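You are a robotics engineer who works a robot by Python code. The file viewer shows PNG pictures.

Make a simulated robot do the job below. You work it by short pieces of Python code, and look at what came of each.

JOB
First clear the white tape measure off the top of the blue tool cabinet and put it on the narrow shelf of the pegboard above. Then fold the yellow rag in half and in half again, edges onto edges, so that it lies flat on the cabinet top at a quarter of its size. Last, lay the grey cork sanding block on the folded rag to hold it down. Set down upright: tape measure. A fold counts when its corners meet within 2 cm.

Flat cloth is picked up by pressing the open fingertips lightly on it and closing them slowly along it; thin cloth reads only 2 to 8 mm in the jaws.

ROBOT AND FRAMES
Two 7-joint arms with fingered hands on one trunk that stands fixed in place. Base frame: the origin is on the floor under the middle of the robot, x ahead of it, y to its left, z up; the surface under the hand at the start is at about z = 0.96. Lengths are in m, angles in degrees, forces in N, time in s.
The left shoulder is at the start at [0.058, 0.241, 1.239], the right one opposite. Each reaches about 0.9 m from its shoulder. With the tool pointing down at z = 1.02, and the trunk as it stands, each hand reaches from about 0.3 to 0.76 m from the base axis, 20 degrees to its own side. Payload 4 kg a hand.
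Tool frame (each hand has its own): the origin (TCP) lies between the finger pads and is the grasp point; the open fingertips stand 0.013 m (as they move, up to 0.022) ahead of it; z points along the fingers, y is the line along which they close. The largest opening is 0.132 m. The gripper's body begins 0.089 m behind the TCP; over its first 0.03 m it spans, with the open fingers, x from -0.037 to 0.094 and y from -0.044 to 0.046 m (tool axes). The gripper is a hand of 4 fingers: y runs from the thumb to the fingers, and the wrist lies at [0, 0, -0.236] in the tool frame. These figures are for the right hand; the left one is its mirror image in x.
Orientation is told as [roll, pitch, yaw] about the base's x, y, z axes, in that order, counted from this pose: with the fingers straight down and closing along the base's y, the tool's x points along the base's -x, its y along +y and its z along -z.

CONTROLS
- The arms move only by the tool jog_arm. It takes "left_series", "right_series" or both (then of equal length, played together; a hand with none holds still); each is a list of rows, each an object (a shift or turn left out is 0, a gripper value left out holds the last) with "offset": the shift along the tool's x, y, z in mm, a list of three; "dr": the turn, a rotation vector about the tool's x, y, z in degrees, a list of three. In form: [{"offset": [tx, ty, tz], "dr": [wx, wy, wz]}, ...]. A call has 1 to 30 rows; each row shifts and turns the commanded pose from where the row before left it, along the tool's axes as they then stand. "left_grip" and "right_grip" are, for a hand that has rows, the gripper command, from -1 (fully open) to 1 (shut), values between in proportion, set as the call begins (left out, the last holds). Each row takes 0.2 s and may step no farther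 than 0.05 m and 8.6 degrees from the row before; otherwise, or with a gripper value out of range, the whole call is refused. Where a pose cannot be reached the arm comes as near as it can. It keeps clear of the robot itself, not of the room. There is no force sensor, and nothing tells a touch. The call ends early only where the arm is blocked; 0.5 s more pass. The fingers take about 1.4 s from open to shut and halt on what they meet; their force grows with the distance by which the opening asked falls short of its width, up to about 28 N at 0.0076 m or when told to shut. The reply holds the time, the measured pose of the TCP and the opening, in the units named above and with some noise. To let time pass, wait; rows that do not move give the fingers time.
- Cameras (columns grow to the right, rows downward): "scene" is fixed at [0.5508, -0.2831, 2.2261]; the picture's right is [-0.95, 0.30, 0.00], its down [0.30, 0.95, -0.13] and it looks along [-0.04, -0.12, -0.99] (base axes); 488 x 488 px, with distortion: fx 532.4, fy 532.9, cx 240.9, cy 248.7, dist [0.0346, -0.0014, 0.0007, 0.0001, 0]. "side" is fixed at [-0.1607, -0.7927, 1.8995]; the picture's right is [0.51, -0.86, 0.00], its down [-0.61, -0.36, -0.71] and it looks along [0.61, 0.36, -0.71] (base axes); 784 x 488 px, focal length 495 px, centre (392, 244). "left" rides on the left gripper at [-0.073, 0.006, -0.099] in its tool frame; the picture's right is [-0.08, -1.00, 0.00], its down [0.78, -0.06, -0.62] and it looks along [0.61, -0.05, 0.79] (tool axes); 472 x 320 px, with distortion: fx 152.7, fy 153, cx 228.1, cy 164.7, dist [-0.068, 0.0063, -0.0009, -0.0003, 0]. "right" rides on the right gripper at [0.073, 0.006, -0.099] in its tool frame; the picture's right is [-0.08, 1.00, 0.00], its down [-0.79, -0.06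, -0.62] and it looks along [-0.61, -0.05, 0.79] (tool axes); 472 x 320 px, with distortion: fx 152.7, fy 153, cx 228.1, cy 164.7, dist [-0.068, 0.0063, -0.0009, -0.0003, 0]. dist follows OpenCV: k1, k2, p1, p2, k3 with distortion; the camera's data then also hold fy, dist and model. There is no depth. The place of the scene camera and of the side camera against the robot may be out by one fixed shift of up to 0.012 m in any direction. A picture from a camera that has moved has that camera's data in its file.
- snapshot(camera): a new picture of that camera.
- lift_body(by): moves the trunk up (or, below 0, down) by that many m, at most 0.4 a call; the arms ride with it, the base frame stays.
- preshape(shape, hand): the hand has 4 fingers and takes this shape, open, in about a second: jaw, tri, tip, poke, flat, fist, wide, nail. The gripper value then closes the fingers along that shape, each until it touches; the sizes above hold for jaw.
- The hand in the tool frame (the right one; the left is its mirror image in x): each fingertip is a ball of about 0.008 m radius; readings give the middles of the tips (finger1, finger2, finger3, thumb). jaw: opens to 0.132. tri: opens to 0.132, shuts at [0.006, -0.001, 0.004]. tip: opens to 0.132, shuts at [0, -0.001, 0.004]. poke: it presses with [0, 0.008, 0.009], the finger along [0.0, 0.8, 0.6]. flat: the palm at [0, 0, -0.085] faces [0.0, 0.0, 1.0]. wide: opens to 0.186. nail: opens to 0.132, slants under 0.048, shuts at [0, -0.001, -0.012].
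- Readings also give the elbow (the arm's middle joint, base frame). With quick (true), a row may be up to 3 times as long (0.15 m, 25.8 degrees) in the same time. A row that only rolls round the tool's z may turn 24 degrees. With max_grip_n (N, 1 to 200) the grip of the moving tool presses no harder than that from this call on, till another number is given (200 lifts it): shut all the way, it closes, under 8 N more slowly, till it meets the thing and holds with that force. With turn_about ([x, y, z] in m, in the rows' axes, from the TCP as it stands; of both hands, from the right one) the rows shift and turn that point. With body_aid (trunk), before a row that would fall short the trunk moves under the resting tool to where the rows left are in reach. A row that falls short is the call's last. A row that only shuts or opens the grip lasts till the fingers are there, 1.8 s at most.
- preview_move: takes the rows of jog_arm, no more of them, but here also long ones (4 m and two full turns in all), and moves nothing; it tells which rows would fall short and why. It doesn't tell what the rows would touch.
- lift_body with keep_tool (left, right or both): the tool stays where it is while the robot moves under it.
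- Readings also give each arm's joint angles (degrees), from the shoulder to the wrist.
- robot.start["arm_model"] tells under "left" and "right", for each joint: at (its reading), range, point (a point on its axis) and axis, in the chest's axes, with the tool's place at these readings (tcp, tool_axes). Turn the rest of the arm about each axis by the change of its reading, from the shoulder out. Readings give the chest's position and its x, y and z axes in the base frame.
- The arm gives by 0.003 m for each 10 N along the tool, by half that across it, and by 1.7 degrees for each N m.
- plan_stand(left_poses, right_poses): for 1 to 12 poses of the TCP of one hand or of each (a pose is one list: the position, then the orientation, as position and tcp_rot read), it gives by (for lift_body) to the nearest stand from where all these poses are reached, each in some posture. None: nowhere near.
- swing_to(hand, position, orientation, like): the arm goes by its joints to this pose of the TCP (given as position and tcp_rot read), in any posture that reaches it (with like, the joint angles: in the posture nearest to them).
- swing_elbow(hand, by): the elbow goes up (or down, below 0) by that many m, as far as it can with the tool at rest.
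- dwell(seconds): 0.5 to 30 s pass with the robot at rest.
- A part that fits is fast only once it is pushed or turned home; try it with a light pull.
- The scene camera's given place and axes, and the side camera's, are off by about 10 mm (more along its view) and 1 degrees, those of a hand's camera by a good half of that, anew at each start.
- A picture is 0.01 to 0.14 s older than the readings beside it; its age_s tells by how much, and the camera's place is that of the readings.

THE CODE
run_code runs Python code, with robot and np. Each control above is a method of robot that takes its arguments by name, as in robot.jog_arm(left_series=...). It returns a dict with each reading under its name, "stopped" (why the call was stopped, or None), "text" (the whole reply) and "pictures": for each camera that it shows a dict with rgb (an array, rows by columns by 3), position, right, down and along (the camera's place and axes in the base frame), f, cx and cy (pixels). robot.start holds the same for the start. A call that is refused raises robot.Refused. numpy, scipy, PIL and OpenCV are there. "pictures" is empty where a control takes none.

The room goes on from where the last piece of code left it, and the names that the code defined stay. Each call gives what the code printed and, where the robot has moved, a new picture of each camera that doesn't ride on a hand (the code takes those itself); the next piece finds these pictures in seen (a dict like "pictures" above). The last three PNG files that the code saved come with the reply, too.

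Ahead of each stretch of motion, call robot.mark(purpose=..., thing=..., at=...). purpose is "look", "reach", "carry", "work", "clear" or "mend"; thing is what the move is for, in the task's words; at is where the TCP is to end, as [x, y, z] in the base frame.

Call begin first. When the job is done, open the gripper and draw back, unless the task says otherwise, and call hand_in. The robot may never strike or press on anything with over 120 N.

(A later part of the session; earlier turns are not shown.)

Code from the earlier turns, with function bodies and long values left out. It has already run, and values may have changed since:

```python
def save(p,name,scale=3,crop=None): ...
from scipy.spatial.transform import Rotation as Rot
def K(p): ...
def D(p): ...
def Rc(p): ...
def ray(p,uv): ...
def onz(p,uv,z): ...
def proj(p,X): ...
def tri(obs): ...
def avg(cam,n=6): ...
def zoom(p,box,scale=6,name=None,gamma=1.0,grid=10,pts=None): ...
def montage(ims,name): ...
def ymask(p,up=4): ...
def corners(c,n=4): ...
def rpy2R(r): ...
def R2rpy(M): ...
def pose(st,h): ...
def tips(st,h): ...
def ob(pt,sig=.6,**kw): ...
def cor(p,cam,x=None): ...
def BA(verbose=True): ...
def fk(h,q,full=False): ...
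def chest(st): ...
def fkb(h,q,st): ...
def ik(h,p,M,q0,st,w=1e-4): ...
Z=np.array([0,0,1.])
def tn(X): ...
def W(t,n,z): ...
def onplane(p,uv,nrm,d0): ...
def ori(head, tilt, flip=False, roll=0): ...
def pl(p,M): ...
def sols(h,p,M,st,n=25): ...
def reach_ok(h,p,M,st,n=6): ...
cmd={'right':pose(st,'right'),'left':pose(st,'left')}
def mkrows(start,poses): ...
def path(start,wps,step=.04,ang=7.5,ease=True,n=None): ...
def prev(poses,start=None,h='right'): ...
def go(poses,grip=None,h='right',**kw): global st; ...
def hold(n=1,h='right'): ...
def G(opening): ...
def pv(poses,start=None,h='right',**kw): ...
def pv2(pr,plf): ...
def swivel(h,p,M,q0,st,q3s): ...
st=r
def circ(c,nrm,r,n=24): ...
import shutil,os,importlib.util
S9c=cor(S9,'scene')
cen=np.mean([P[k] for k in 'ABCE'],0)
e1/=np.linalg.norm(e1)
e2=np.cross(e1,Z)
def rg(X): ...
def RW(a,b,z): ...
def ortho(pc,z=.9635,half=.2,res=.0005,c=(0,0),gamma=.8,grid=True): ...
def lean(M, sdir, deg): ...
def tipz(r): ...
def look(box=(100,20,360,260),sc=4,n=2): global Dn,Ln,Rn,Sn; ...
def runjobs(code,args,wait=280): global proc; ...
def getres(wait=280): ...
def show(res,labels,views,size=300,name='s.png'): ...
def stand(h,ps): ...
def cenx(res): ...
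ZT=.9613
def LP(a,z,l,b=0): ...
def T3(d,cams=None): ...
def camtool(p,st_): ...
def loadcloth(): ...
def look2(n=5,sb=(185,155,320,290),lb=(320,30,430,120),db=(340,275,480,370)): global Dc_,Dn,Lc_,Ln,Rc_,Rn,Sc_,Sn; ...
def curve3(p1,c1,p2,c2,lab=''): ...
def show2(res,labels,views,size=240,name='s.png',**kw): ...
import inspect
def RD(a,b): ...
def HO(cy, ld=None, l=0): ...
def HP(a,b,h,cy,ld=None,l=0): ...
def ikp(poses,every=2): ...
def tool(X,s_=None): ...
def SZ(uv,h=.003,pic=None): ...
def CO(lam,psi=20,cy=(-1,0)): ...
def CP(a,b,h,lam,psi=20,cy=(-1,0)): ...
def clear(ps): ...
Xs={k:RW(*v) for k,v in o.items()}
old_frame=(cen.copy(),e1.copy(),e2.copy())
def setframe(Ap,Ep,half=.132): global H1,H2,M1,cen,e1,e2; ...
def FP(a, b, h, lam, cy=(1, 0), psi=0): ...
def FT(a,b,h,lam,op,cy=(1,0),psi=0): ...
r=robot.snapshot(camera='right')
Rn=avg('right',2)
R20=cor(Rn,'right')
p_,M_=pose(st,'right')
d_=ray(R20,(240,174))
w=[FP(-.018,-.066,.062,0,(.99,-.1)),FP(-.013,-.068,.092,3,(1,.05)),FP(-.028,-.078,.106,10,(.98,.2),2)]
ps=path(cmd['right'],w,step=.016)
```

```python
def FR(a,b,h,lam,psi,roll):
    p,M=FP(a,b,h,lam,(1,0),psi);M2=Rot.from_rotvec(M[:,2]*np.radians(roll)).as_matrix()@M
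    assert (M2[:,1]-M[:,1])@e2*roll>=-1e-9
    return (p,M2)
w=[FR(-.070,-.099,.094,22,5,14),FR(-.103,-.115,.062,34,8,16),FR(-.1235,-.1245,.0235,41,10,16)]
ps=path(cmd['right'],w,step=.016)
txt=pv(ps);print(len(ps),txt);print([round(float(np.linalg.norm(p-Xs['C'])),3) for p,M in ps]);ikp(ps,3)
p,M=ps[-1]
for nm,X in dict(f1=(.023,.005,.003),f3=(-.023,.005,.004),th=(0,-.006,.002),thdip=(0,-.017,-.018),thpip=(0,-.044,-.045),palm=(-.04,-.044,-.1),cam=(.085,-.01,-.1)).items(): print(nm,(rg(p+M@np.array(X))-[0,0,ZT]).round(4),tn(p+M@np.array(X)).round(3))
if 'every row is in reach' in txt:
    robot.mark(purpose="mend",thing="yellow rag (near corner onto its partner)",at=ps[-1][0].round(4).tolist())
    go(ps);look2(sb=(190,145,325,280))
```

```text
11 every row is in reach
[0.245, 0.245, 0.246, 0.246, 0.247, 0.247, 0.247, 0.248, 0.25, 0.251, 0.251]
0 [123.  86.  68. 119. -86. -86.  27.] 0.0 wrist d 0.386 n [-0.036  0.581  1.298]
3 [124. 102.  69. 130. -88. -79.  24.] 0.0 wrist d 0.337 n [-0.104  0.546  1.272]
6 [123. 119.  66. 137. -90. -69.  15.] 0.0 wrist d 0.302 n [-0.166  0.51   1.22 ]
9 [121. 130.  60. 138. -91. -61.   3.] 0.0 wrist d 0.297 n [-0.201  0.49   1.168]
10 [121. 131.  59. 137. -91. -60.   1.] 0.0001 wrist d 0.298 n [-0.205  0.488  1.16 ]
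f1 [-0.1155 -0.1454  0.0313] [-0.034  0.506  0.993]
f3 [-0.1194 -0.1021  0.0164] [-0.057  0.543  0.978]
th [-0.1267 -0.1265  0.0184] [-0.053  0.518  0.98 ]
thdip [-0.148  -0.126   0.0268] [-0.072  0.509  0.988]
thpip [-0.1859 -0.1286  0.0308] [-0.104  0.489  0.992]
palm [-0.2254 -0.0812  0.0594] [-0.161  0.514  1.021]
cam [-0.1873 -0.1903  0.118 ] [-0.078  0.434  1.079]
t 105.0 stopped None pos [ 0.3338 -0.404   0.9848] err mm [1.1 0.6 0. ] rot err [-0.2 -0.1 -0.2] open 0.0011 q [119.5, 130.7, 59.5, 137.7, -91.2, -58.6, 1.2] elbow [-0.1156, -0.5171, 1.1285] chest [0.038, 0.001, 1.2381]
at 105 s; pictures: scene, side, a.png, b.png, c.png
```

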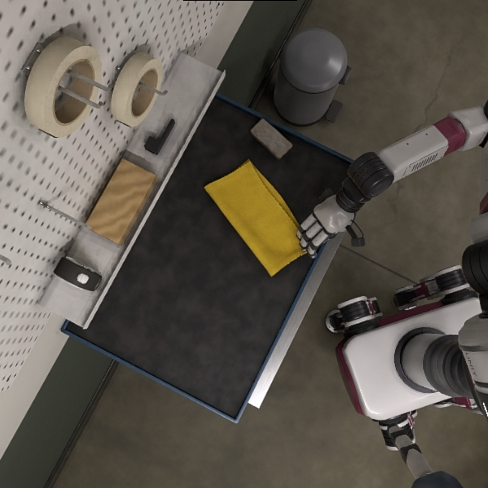

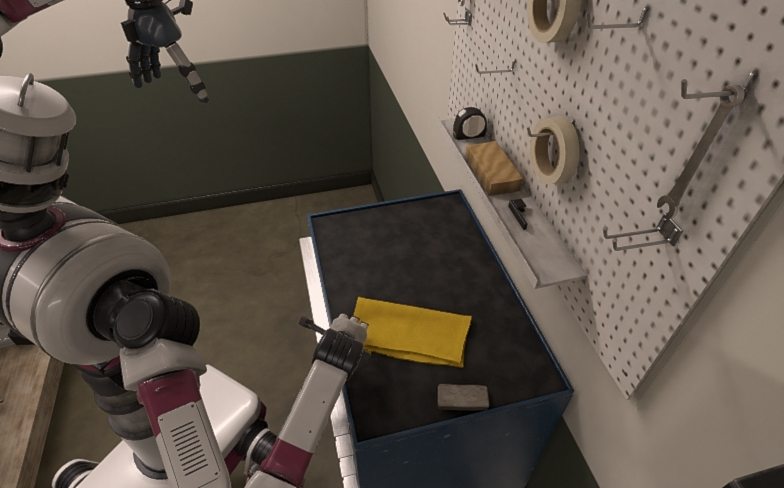

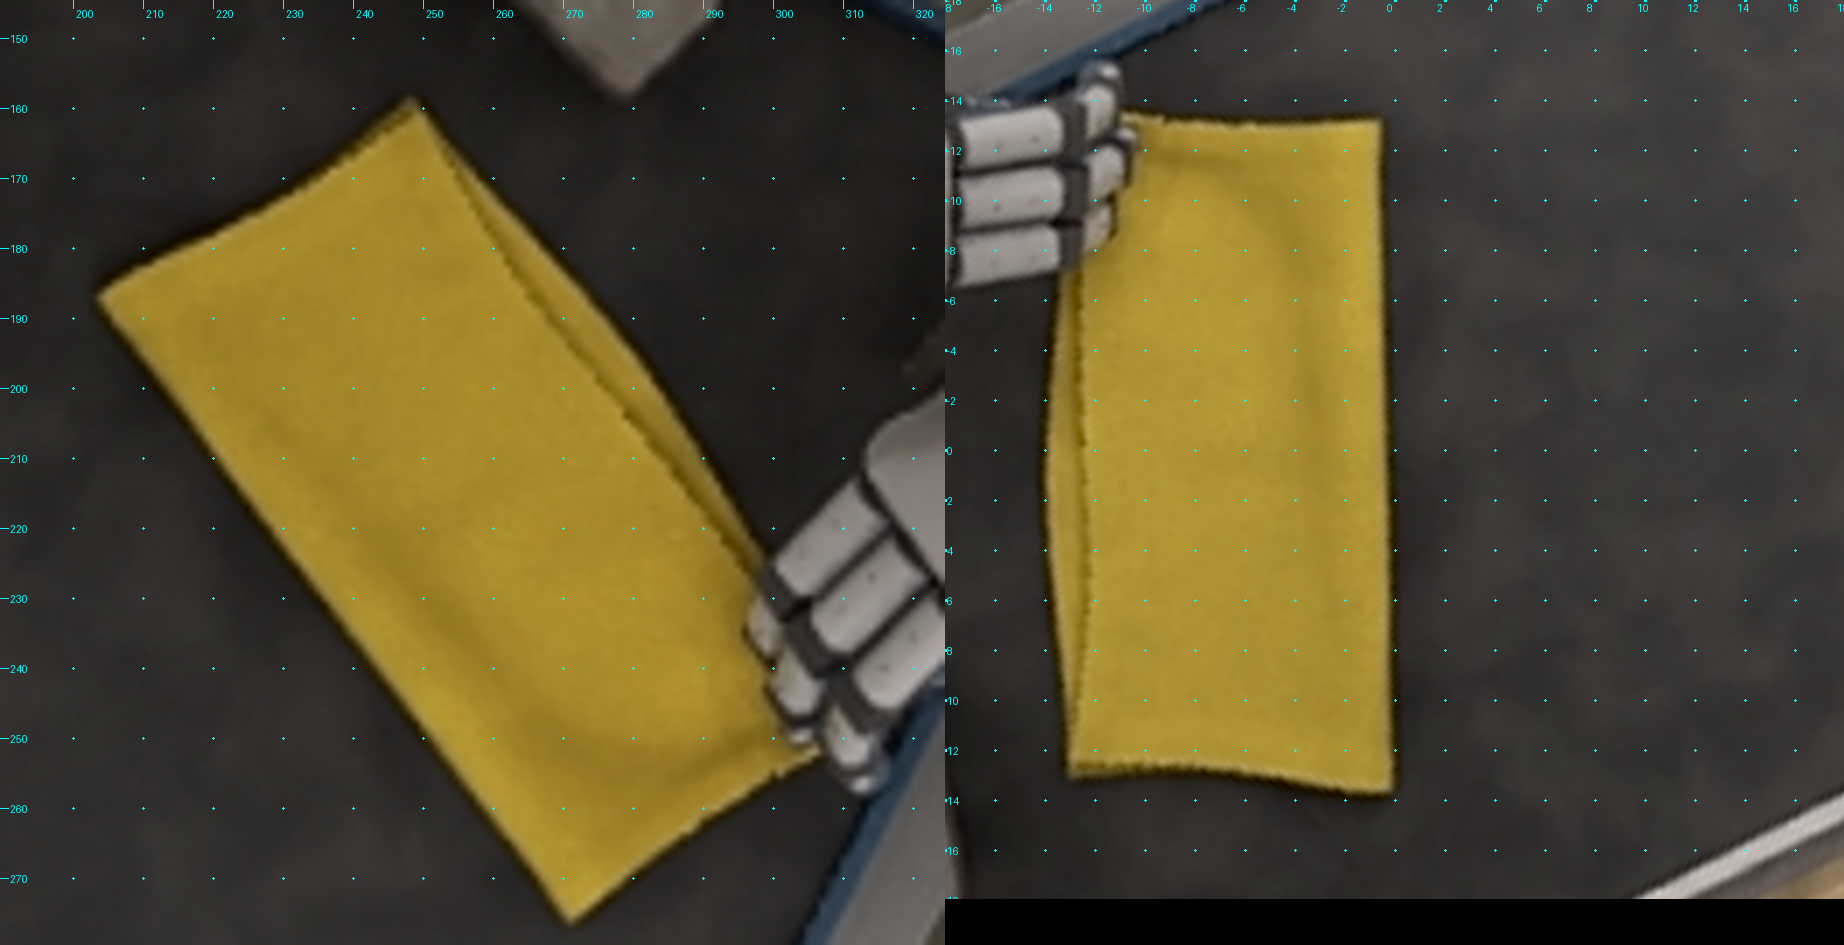

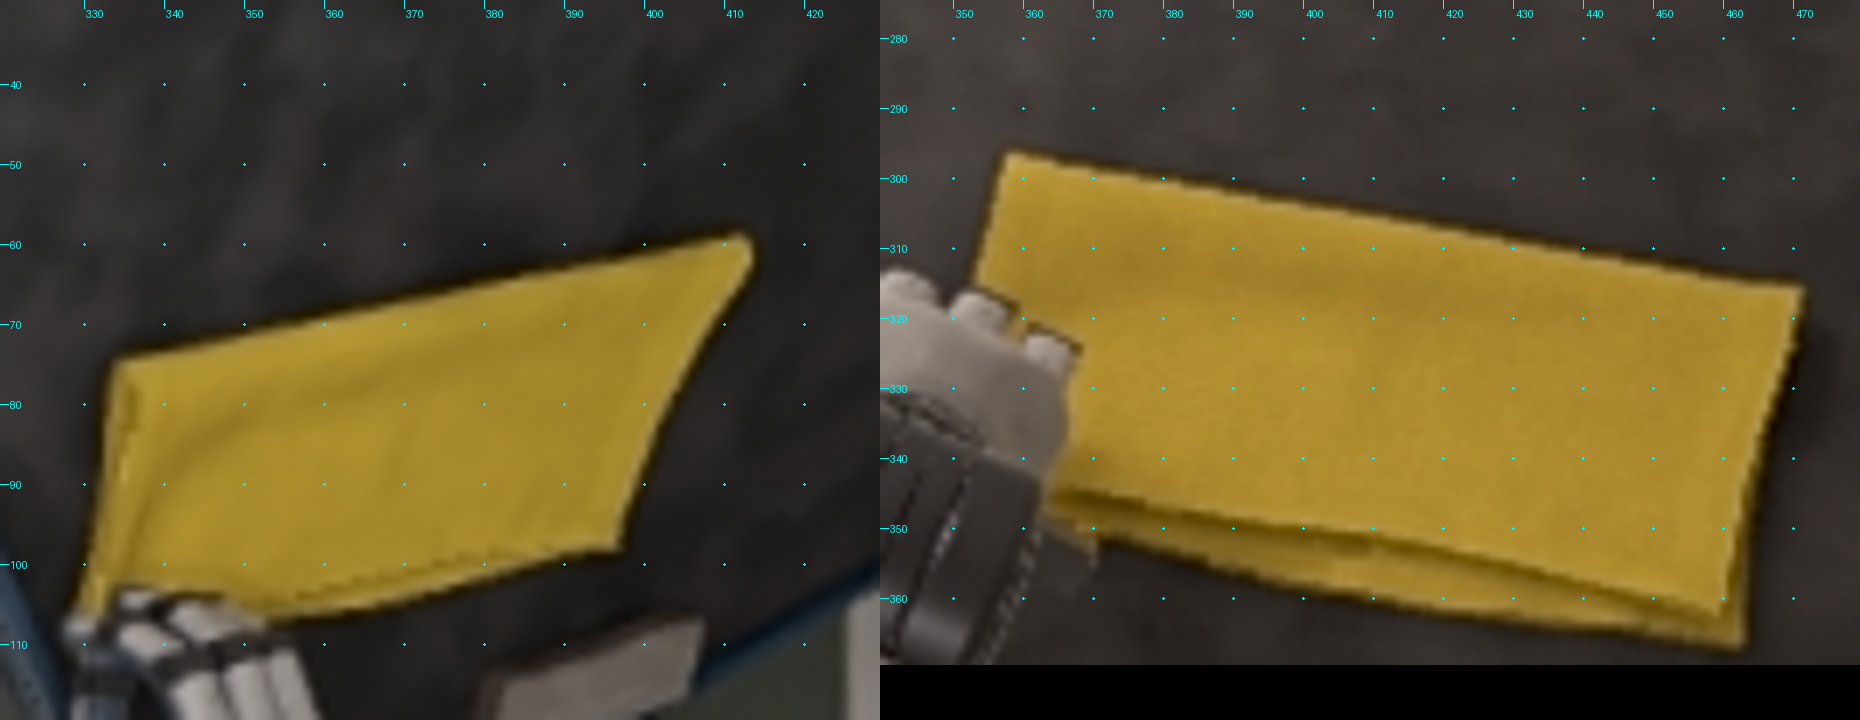

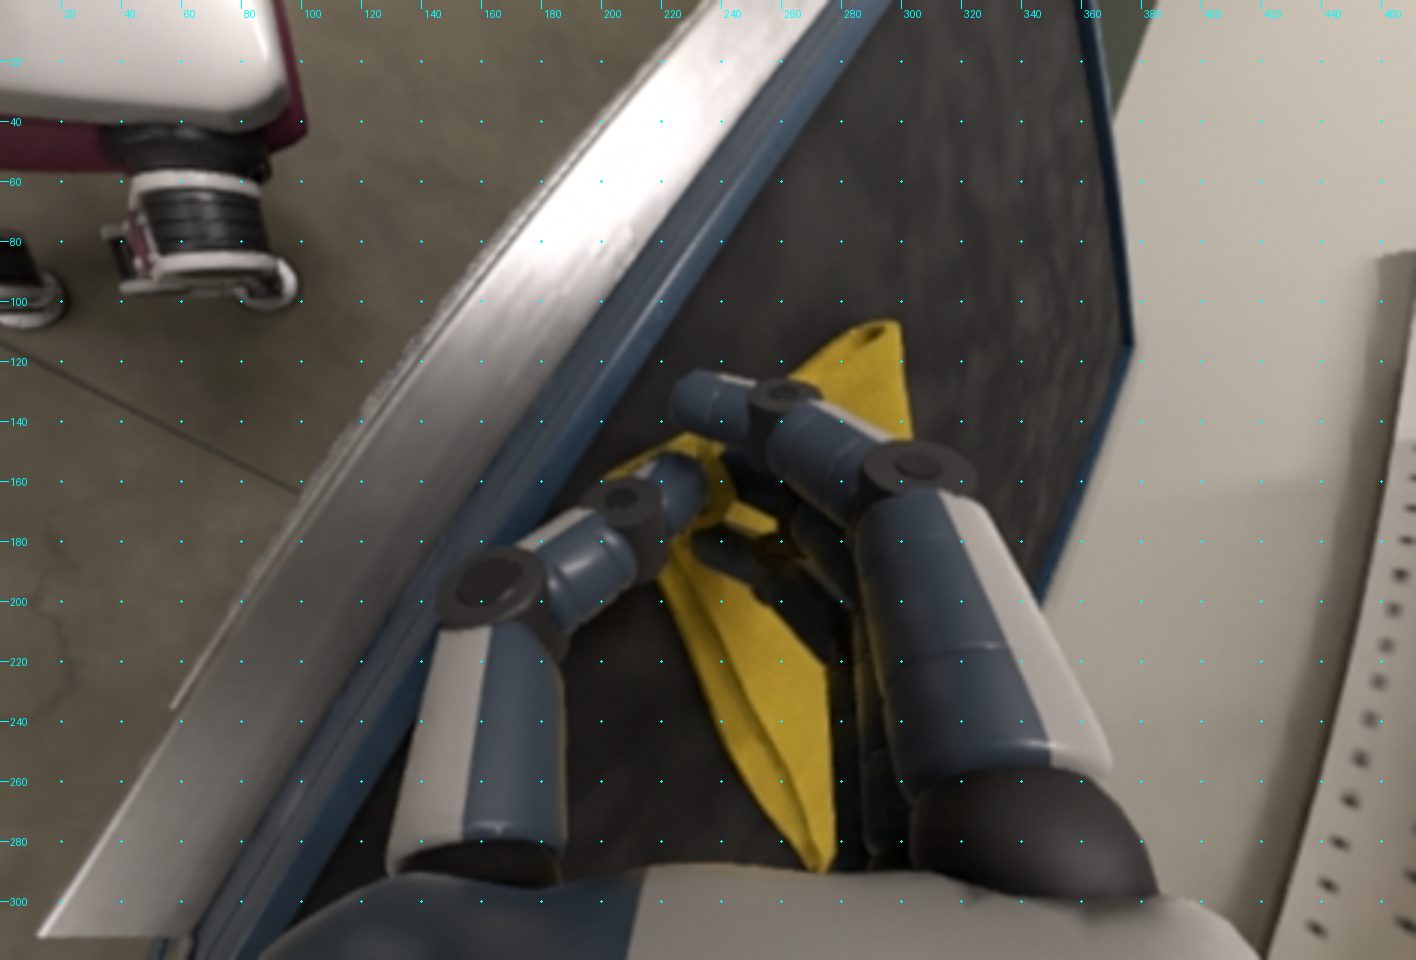

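```python
p0,M0=cmd['right'];y0=M0[:,1]
r1=[(p0+y0*.004+Z*.001,M0),(p0+y0*.006+Z*.0015-e1*.002,M0),(p0+y0*.006+Z*.002-e1*.008-e2*.002,M0)]
r2=path(r1[-1],[FR(-.143,-.126,.036,39,12,14),FR(-.150,-.115,.06,30,13,8),FR(-.135,-.07,.095,14,8,-14)],step=.016)
txt=pv(r1+r2);print(len(r1+r2),txt);ikp(r1+r2,3)
if 'every row is in reach' in txt:
    robot.mark(purpose="clear",thing="yellow rag (near corner)",at=r2[-1][0].round(4).tolist())
    go(r1+r2,grip=G(.015),max_grip_n=200);look2(sb=(190,145,325,280))
```

```text
12 every row is in reach
0 [120. 130.  60. 137. -90. -59.   1.] 0.0001 wrist d 0.299 n [-0.203  0.491  1.164]
3 [119. 132.  63. 138. -88. -62.  -1.] 0.0 wrist d 0.296 n [-0.213  0.486  1.169]
6 [117. 124.  73. 134. -81. -75.  -3.] 0.0 wrist d 0.312 n [-0.204  0.514  1.222]
9 [116. 112.  79. 128. -80. -87. -10.] 0.0 wrist d 0.344 n [-0.169  0.551  1.27 ]
11 [116. 107.  80. 125. -80. -90. -13.] 0.0002 wrist d 0.36 n [-0.151  0.568  1.283]
t 108.0 stopped None pos [ 0.3386 -0.4596  1.0583] err mm [0.  0.4 2. ] rot err [ 0.1 -0.1 -0. ] open 0.0163 q [116.1, 106.9, 79.7, 124.9, -80.4, -90.6, -13.1] elbow [-0.006, -0.5792, 1.202] chest [0.0381, 0.001, 1.2381]
at 108 s; pictures: scene, side, a.png, b.png, c.png
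```

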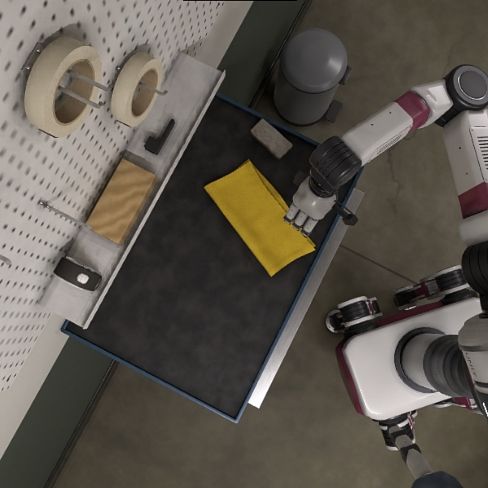

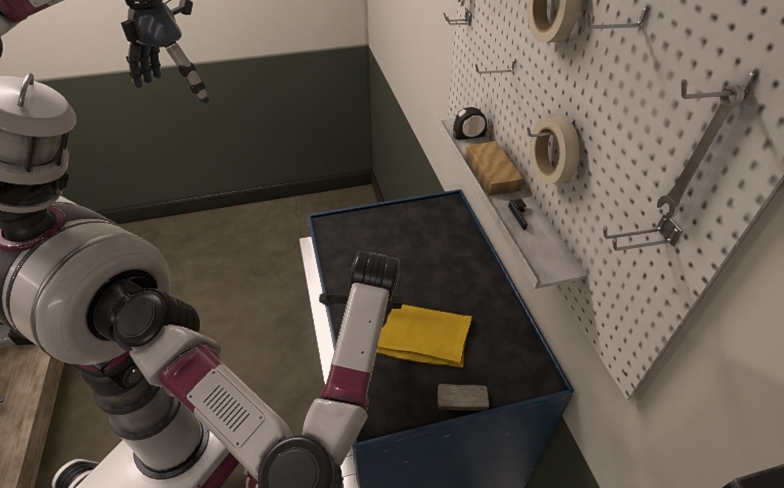

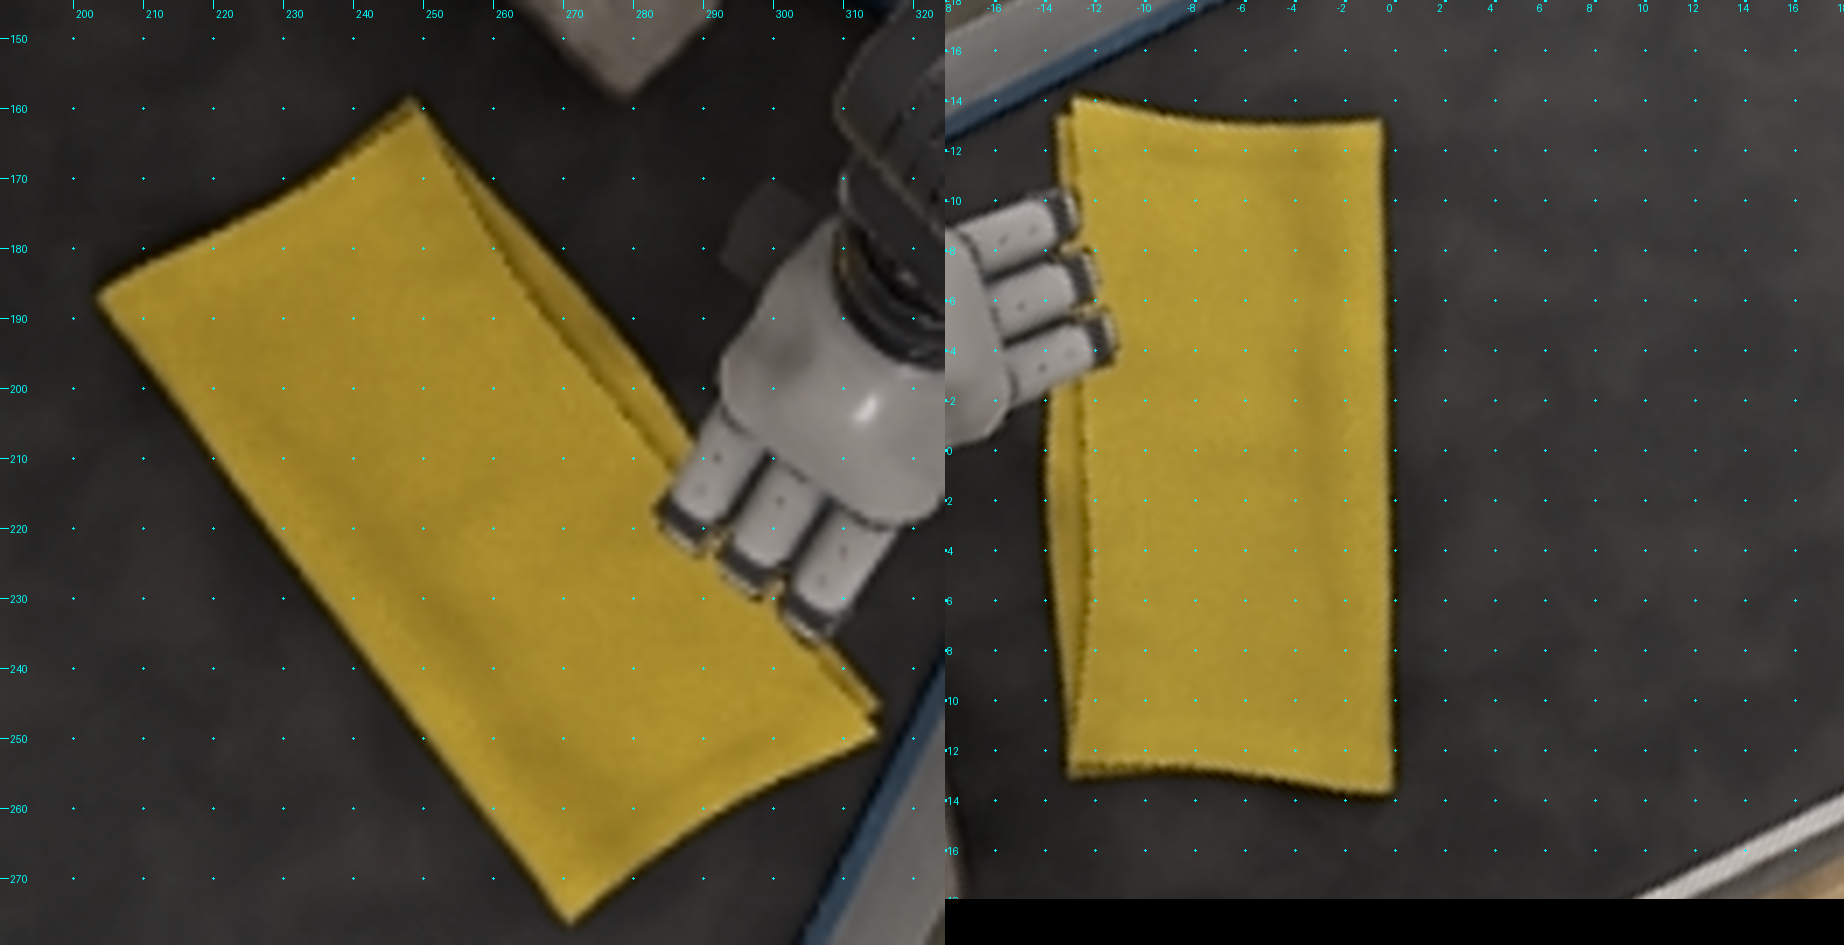

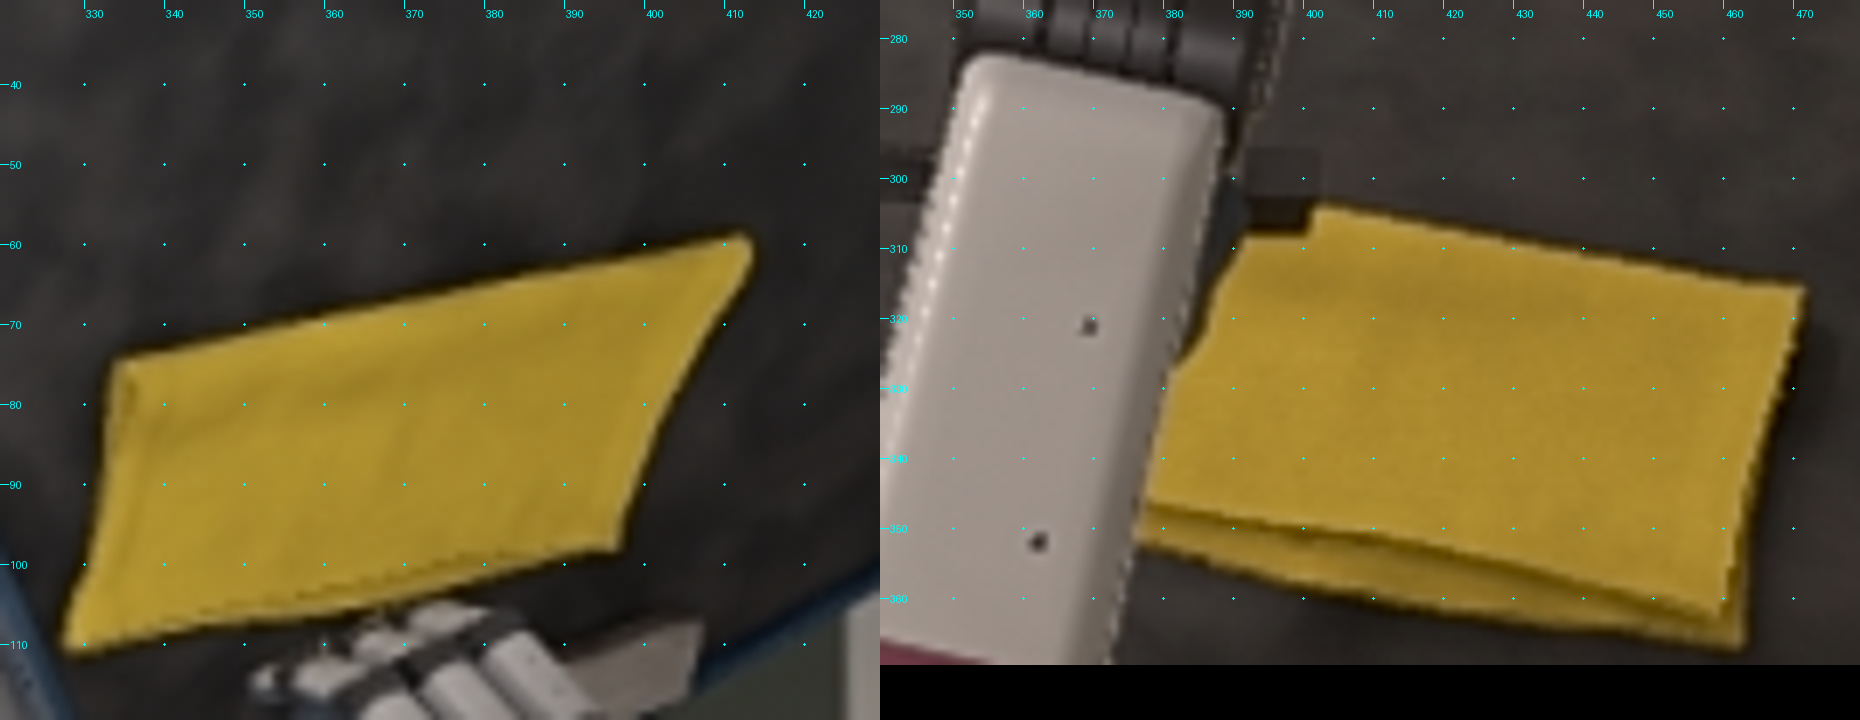

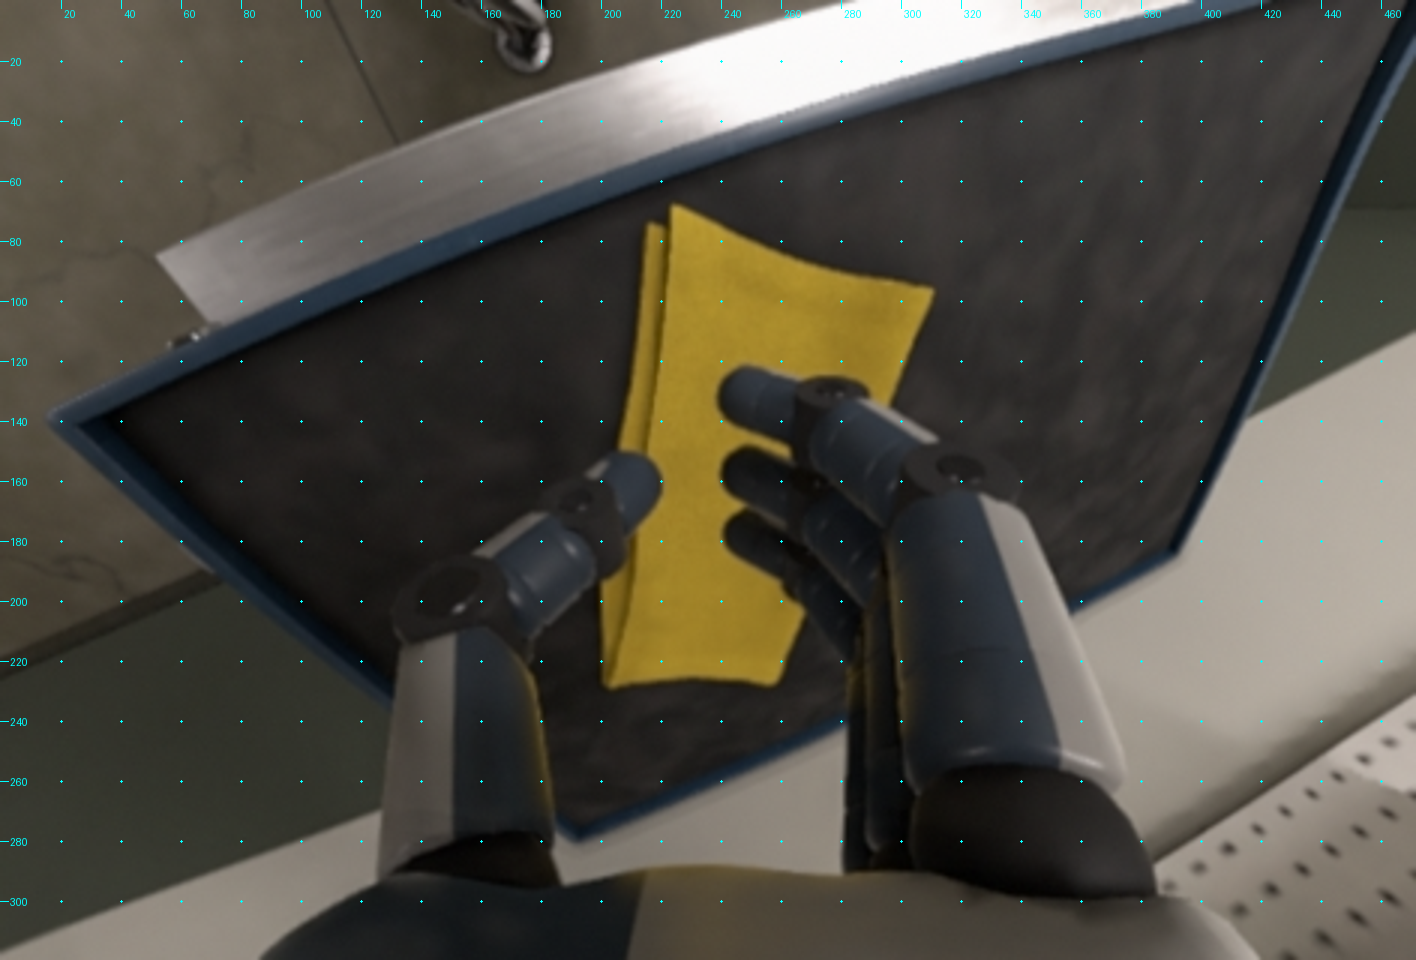

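```python
R21,S21,L21,D21,st21=Rc_,Sc_,Lc_,Dc_,st
o=T3(dict(A=[(315,245.8),None,None,(215.8,74)],B=[(315,249.5),(327.5,110),None,(223.8,68)],F1=[(271,276.2),(334,75),None,(311,96)],F2=[(203.5,187),(412.8,59),(471.3,315.8),(258.5,227.5)],E=[(248.2,158.5),None,(463,366.5),None],C=[(248.8,160),None,(459.5,362),(203,228)]),cams=(S21,L21,D21,R21))
print('AB',np.linalg.norm((o['A']-o['B'])[:2]).round(4),'CE',np.linalg.norm((o['C']-o['E'])[:2]).round(4))
def SP(a,b,h,lam=0,cy=(0,1),psi=0): return FP(a,b,h,lam,cy,psi)
w0=[SP(-.068,.004,.05),SP(-.068,.004,.019)]
p0=path(cmd['right'],w0)
for aa,b0,b1,lam in ((-.068,.05,-.10,42),(-.03,.06,-.09,42),(-.03,.08,-.07,42),(-.0,.08,-.07,42)):
    w=[SP(-.068,.004,.06),SP(aa,b0,.16,15),SP(aa,(b0+b1)/2,.09,32),SP(aa,b1,.028,lam),SP(aa,b1-.025,.034,lam)]
    ps=path(p0[-1],w)
    q=np.array(st['right_joint angles'])
    for p,M in p0+ps: q,e=ik('right',p,M,q,st)
    print(aa,b0,b1,q.round(0),round(e,4),np.linalg.norm(p-.236*M[:,2]-[.058,-.241,1.24]).round(3),fkb('right',q,st)[2][3].round(3),'shelf',clear(ps),len(ps))
    print(pv([p0[len(p0)//2],p0[-1]]+ps))
```

```text
A [-0.1363 -0.1325 -0.0012] [[-0.4, -0.4], [0.1, -1.3]]
B [-0.1296 -0.1398  0.0055] [[-0.4, -0.4], [-0.0, 0.0], [0.1, -1.3]]
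F1 [-0.0057 -0.1319  0.0107] [[-0.2, 0.4], [1.2, -0.4], [-0.9, -2.4]]
F2 [-0.0027  0.1372  0.0135] [[0.0, -0.9], [0.6, 0.7], [0.4, 0.1], [1.5, -2.2]]
E [-0.1317  0.1332  0.0024] [[-0.2, -0.1], [-0.3, 0.0]]
C [-0.1289  0.1256  0.0117] [[0.2, 0.4], [0.3, 0.4], [0.3, 0.3]]
AB 0.0099 CE 0.0082
-0.068 0.05 -0.1 [  99.   62.   67.  140. -122. -113.  148.] 0.0 0.287 [ 0.243 -0.53   1.25 ] shelf 0.096 12
every row is in reach
-0.03 0.06 -0.09 [ 100.   59.   67.  132. -121. -110.  144.] 0.0 0.325 [ 0.26  -0.519  1.255] shelf 0.069 12
every row is in reach
-0.03 0.08 -0.07 [ 100.   62.   67.  131. -123. -109.  140.] 0.0 0.332 [ 0.246 -0.529  1.254] shelf 0.056 13
every row is in reach
-0.0 0.08 -0.07 [ 101.   57.   67.  125. -122. -107.  139.] 0.0 0.359 [ 0.266 -0.514  1.259] shelf 0.042 13
every row is in reach
at 108 s; pictures: scene, side
```

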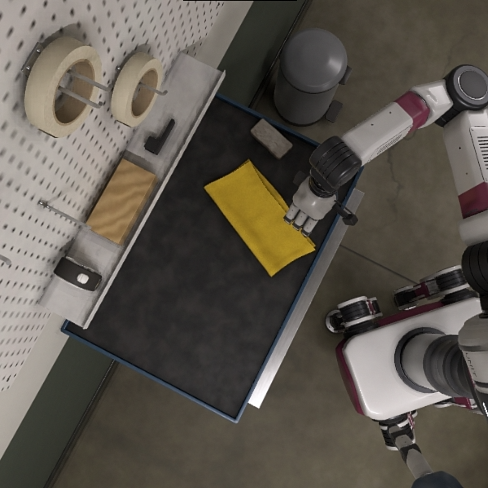

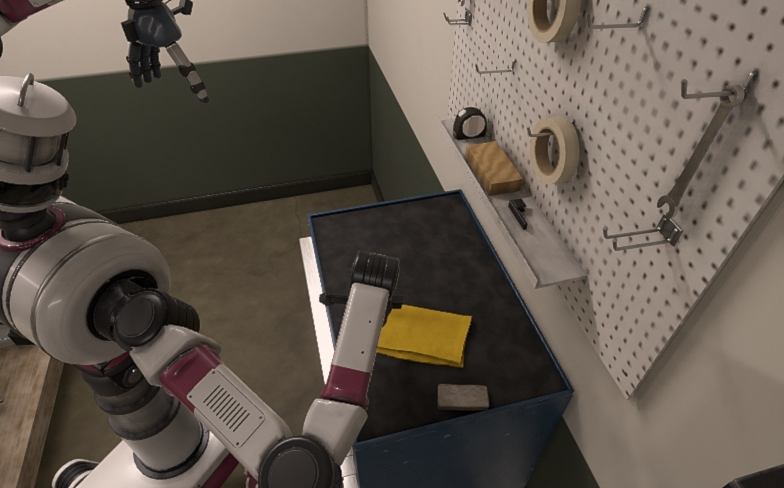

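```python
fr=(cen.copy(),e1.copy(),e2.copy());cen,e1,e2=old_frame
im=ortho(S9c,z=.9635,half=.18,res=.0004);cen,e1,e2=fr
montage([im,ortho(S21,z=.968,half=.18,res=.0004)],'a.png')
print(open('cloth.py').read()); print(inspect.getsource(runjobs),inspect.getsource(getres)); print(os.cpu_count())
print(shutil.which('gcc'),shutil.which('cc'),shutil.which('clang'))
```

```text
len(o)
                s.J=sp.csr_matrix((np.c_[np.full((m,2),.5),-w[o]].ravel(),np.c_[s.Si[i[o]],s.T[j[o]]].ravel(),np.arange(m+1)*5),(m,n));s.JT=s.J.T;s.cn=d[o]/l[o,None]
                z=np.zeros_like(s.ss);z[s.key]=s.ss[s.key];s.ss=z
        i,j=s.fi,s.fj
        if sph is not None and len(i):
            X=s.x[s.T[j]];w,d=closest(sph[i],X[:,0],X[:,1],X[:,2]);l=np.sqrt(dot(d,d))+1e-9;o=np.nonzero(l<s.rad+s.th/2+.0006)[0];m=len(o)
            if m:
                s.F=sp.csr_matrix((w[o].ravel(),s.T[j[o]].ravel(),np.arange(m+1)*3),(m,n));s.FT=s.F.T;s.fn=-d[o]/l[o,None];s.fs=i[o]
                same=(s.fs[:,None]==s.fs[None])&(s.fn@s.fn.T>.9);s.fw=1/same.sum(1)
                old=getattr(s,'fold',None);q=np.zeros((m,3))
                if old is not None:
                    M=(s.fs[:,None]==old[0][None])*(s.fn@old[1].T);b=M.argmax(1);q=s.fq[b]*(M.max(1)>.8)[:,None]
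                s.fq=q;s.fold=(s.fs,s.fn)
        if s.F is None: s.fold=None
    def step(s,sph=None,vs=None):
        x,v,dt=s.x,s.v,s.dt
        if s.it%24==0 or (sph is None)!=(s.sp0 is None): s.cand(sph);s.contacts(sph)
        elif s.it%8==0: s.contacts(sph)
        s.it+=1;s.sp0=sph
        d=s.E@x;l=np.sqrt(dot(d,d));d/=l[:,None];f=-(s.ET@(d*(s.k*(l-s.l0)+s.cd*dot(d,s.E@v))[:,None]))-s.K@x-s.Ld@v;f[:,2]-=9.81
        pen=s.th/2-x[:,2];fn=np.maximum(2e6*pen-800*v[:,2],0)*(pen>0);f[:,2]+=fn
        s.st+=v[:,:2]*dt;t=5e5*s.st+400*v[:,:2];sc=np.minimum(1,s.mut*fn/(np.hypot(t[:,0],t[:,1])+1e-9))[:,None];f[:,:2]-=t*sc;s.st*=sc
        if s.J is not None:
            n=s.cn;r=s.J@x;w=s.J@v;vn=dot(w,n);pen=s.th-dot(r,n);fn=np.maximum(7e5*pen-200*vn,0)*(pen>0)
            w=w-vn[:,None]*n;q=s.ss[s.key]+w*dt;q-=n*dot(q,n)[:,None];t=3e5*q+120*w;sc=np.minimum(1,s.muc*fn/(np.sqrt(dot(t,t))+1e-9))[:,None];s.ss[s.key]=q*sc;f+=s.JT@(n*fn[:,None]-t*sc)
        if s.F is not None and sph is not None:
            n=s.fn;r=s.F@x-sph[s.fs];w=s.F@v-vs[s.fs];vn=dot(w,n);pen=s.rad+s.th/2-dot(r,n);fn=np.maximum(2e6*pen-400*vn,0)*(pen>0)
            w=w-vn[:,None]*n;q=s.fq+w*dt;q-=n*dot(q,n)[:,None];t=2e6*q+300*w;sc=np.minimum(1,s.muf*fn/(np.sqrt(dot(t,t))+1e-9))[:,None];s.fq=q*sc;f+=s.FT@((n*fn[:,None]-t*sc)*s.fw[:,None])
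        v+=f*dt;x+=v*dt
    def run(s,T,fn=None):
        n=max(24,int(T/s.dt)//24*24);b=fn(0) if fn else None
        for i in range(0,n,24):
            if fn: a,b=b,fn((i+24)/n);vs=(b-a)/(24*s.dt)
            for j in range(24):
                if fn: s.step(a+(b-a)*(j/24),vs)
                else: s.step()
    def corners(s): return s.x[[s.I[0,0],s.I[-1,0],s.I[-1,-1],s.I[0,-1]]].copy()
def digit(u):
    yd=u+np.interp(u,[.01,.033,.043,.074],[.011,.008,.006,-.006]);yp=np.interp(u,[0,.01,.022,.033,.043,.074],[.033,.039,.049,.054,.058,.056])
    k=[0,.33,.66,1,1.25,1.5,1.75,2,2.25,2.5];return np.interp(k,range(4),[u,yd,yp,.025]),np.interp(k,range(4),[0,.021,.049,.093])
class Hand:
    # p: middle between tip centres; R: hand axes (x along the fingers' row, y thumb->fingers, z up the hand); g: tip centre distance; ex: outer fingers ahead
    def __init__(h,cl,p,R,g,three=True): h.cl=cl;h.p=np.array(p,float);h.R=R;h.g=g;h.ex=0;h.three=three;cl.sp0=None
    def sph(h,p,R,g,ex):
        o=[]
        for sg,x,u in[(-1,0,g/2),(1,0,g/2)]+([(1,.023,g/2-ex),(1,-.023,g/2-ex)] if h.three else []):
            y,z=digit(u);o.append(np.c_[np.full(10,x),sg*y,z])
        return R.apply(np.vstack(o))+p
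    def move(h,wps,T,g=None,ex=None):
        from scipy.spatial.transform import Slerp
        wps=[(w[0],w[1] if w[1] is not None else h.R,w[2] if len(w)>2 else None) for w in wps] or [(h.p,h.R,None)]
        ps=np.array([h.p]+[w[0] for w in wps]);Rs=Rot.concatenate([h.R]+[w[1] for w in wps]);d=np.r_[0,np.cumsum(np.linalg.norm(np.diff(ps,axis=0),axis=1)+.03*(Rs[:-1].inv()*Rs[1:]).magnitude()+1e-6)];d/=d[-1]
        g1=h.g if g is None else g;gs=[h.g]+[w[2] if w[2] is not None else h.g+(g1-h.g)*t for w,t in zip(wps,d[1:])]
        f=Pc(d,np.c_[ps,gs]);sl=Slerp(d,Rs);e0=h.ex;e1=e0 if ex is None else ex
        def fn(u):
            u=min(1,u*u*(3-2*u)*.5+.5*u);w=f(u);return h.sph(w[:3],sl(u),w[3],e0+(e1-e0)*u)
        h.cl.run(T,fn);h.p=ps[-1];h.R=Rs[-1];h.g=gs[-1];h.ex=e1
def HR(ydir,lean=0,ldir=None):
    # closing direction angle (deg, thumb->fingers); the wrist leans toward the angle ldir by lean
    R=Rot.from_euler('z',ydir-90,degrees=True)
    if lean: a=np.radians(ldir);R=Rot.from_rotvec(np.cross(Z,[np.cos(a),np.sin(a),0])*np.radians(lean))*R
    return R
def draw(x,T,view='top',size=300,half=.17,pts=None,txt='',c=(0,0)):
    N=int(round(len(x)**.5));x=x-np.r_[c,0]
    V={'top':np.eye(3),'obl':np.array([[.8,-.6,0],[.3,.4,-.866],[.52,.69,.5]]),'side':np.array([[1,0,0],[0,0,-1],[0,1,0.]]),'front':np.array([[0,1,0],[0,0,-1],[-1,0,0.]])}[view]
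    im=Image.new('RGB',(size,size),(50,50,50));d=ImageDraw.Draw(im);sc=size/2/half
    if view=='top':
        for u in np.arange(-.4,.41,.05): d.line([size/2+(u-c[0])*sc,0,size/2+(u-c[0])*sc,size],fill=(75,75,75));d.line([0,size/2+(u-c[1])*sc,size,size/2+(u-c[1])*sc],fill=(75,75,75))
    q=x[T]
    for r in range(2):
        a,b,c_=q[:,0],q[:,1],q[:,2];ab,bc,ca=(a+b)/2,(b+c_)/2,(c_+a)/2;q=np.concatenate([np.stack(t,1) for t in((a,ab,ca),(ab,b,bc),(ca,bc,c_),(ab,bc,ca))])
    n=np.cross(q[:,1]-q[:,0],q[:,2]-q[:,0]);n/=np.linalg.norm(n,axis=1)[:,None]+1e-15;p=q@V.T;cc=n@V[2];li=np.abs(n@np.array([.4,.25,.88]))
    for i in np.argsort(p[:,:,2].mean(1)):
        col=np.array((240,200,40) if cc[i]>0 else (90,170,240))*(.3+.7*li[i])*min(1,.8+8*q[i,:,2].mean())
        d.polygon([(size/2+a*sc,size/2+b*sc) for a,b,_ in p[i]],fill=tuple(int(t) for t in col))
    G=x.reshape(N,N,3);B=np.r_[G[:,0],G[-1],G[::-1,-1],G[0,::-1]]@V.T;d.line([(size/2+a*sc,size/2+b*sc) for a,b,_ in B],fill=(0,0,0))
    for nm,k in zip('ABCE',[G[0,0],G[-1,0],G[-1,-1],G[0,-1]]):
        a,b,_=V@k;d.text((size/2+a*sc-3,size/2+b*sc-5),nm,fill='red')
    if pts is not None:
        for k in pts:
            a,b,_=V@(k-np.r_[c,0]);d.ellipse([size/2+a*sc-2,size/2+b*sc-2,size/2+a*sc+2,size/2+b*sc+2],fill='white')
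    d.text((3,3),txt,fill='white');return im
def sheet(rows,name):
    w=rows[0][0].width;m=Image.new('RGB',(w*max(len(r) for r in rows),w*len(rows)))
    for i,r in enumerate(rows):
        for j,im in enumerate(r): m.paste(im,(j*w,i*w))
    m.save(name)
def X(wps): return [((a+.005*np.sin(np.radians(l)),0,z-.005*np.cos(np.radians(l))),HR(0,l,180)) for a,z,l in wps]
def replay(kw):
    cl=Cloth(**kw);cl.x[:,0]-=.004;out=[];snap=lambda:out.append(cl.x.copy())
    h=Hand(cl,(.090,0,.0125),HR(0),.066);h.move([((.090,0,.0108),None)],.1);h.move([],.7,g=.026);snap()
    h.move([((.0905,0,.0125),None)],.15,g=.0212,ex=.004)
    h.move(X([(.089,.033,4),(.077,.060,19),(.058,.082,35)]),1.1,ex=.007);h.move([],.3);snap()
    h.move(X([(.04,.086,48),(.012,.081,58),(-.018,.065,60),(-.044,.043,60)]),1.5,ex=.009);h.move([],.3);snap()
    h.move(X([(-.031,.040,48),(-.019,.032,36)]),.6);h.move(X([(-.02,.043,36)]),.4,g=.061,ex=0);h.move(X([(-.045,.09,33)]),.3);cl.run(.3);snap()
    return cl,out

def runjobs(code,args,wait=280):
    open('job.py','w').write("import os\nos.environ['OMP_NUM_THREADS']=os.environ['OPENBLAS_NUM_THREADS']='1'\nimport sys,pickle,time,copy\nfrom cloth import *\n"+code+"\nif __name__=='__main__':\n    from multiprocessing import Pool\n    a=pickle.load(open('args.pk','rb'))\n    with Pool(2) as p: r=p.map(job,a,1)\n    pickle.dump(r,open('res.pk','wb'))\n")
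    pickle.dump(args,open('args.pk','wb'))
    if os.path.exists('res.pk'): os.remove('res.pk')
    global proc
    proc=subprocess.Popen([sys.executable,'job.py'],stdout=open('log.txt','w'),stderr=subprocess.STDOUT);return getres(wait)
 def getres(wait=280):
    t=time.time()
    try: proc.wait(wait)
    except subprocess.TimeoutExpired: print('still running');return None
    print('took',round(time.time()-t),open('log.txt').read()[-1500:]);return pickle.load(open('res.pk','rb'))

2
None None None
at 108 s; pictures: a.png
```

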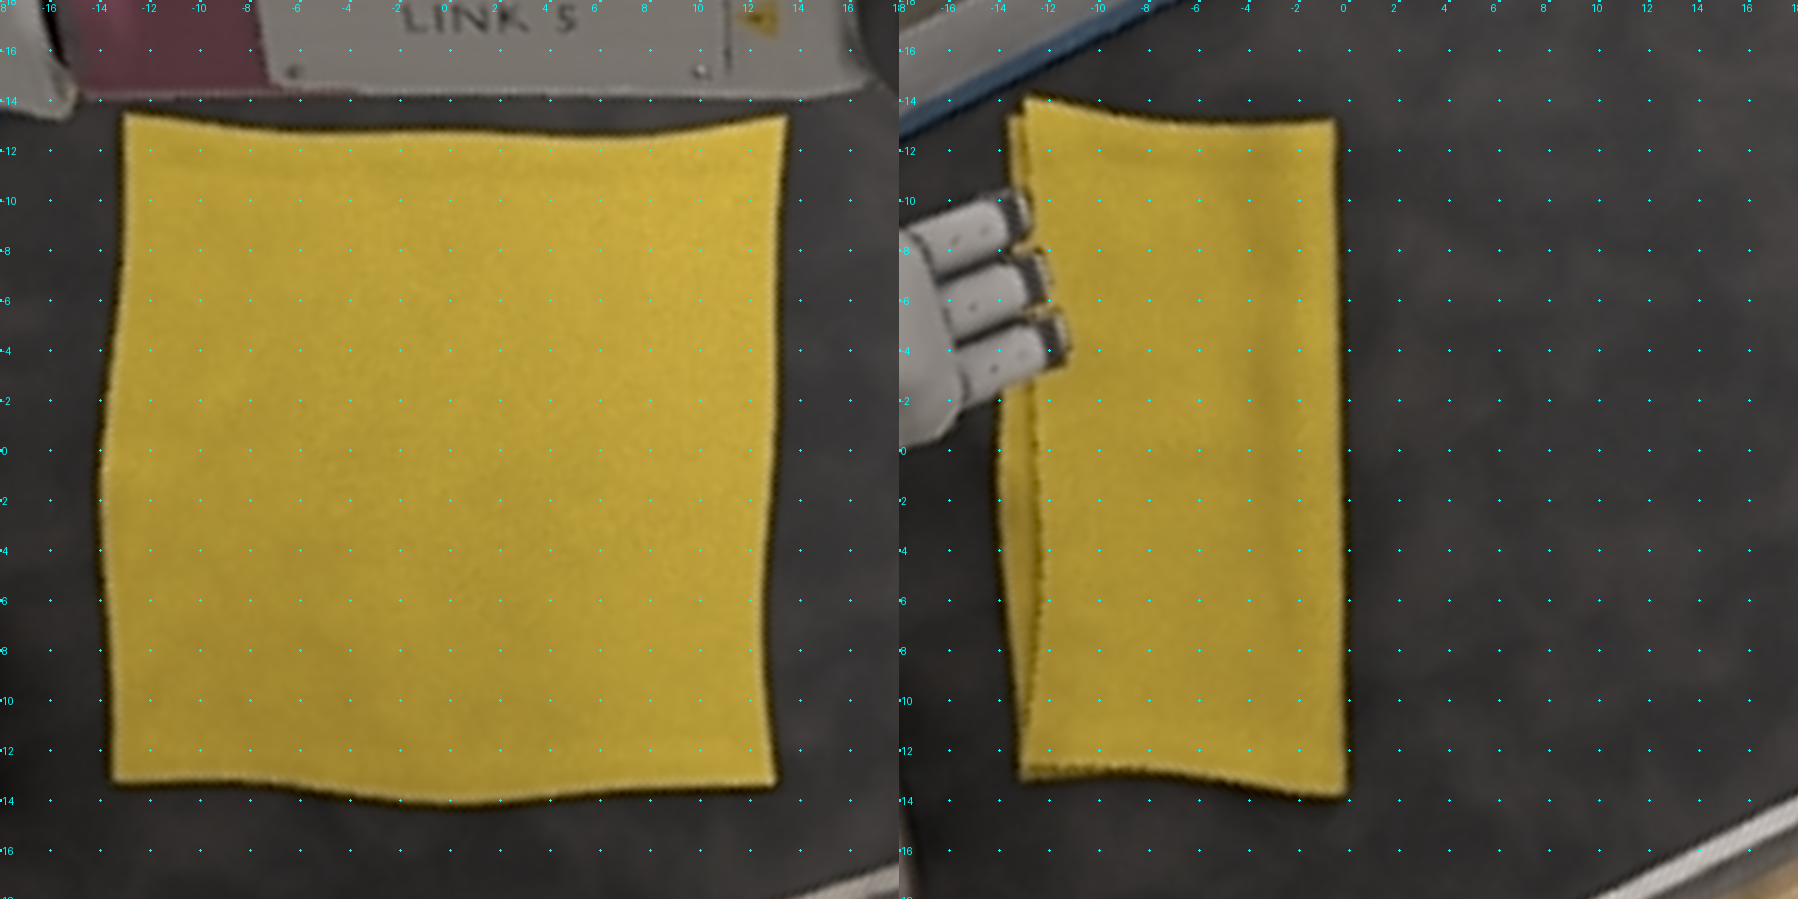

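```python
s_=open('cloth.py').read()
print(s_[s_.index('if len(o)==2'):s_.index('s.J=sp.csr_matrix')])
```

```text
if len(o)==2:
                c1,c2,c3,c4=cot(p,q,o[0]),cot(p,q,o[1]),cot(q,p,o[0]),cot(q,p,o[1]);w=np.array([c3+c4,c1+c2,-c1-c3,-c2-c4]);ix=[p,q,o[0],o[1]];K[np.ix_(ix,ix)]+=np.outer(w,w)
        s.K=sp.csr_matrix(K*9.81*Lg**3/h**4);s.Ld=(sp.eye(n)*damp+s.ET@s.E*3).tocsr();s.cd=min(.004*k,250)
        s.Si=np.r_[np.c_[np.arange(n),np.arange(n)],e];s.S=sp.csr_matrix((np.full(s.Si.size,.5),s.Si.ravel(),np.arange(len(s.Si)+1)*2),(len(s.Si),n));s.S.sum_duplicates()
        inc=sp.csr_matrix((np.ones(T.size),T.ravel(),np.arange(len(T)+1)*3),(len(T),n));s.adj=(s.S@inc.T).toarray()>0
        s.st=np.zeros((n,2));s.ss=np.zeros((2*len(s.Si),3));s.sf=np.zeros((64*len(T),3));s.it=0;s.J=s.F=None;s.sp0=None;s.rad=.008
    def cand(s,sph):
        c=s.x[s.T].mean(1);tc=cKDTree(c);P=s.S@s.x;m=cKDTree(P).sparse_distance_matrix(tc,s.h*.76+.006,output_type='ndarray');i,j=m['i'],m['j'];ok=~s.adj[i,j];i,j=i[ok],j[ok]
        X=s.x[s.T[j]];w,d=closest(P[i],X[:,0],X[:,1],X[:,2]);ok=dot(d,d)<(s.th+.003)**2;s.ci,s.cj=i[ok],j[ok]
        if sph is None: s.fi=s.fj=np.zeros(0,int)
        else:
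            m=cKDTree(sph).sparse_distance_matrix(tc,s.h*.76+.014,output_type='ndarray');i,j=m['i'],m['j'];X=s.x[s.T[j]];w,d=closest(sph[i],X[:,0],X[:,1],X[:,2]);ok=dot(d,d)<.0135**2;s.fi,s.fj=i[ok],j[ok]
    def contacts(s,sph):
        n=len(s.x);s.J=s.F=None;i,j=s.ci,s.cj
        if len(i):
            X=s.x[s.T[j]];w,d=closest((s.S@s.x)[i],X[:,0],X[:,1],X[:,2]);l=np.sqrt(dot(d,d))+1e-9;ok=np.nonzero(l<s.th+.0006)[0]
            if len(ok):
                G=s.x.reshape(s.N,s.N,3);nv=s.S@np.cross(np.gradient(G,axis=0),np.gradient(G,axis=1)).reshape(-1,3)
                key=2*i[ok]+(dot(nv[i[ok]],d[ok])>0);o=np.lexsort((l[ok],key));key=key[o];f=np.r_[True,key[1:]!=key[:-1]];o=ok[o[f]];s.key=key[f];m=len(o)
at 108 s; pictures: none, as the robot has not moved
```

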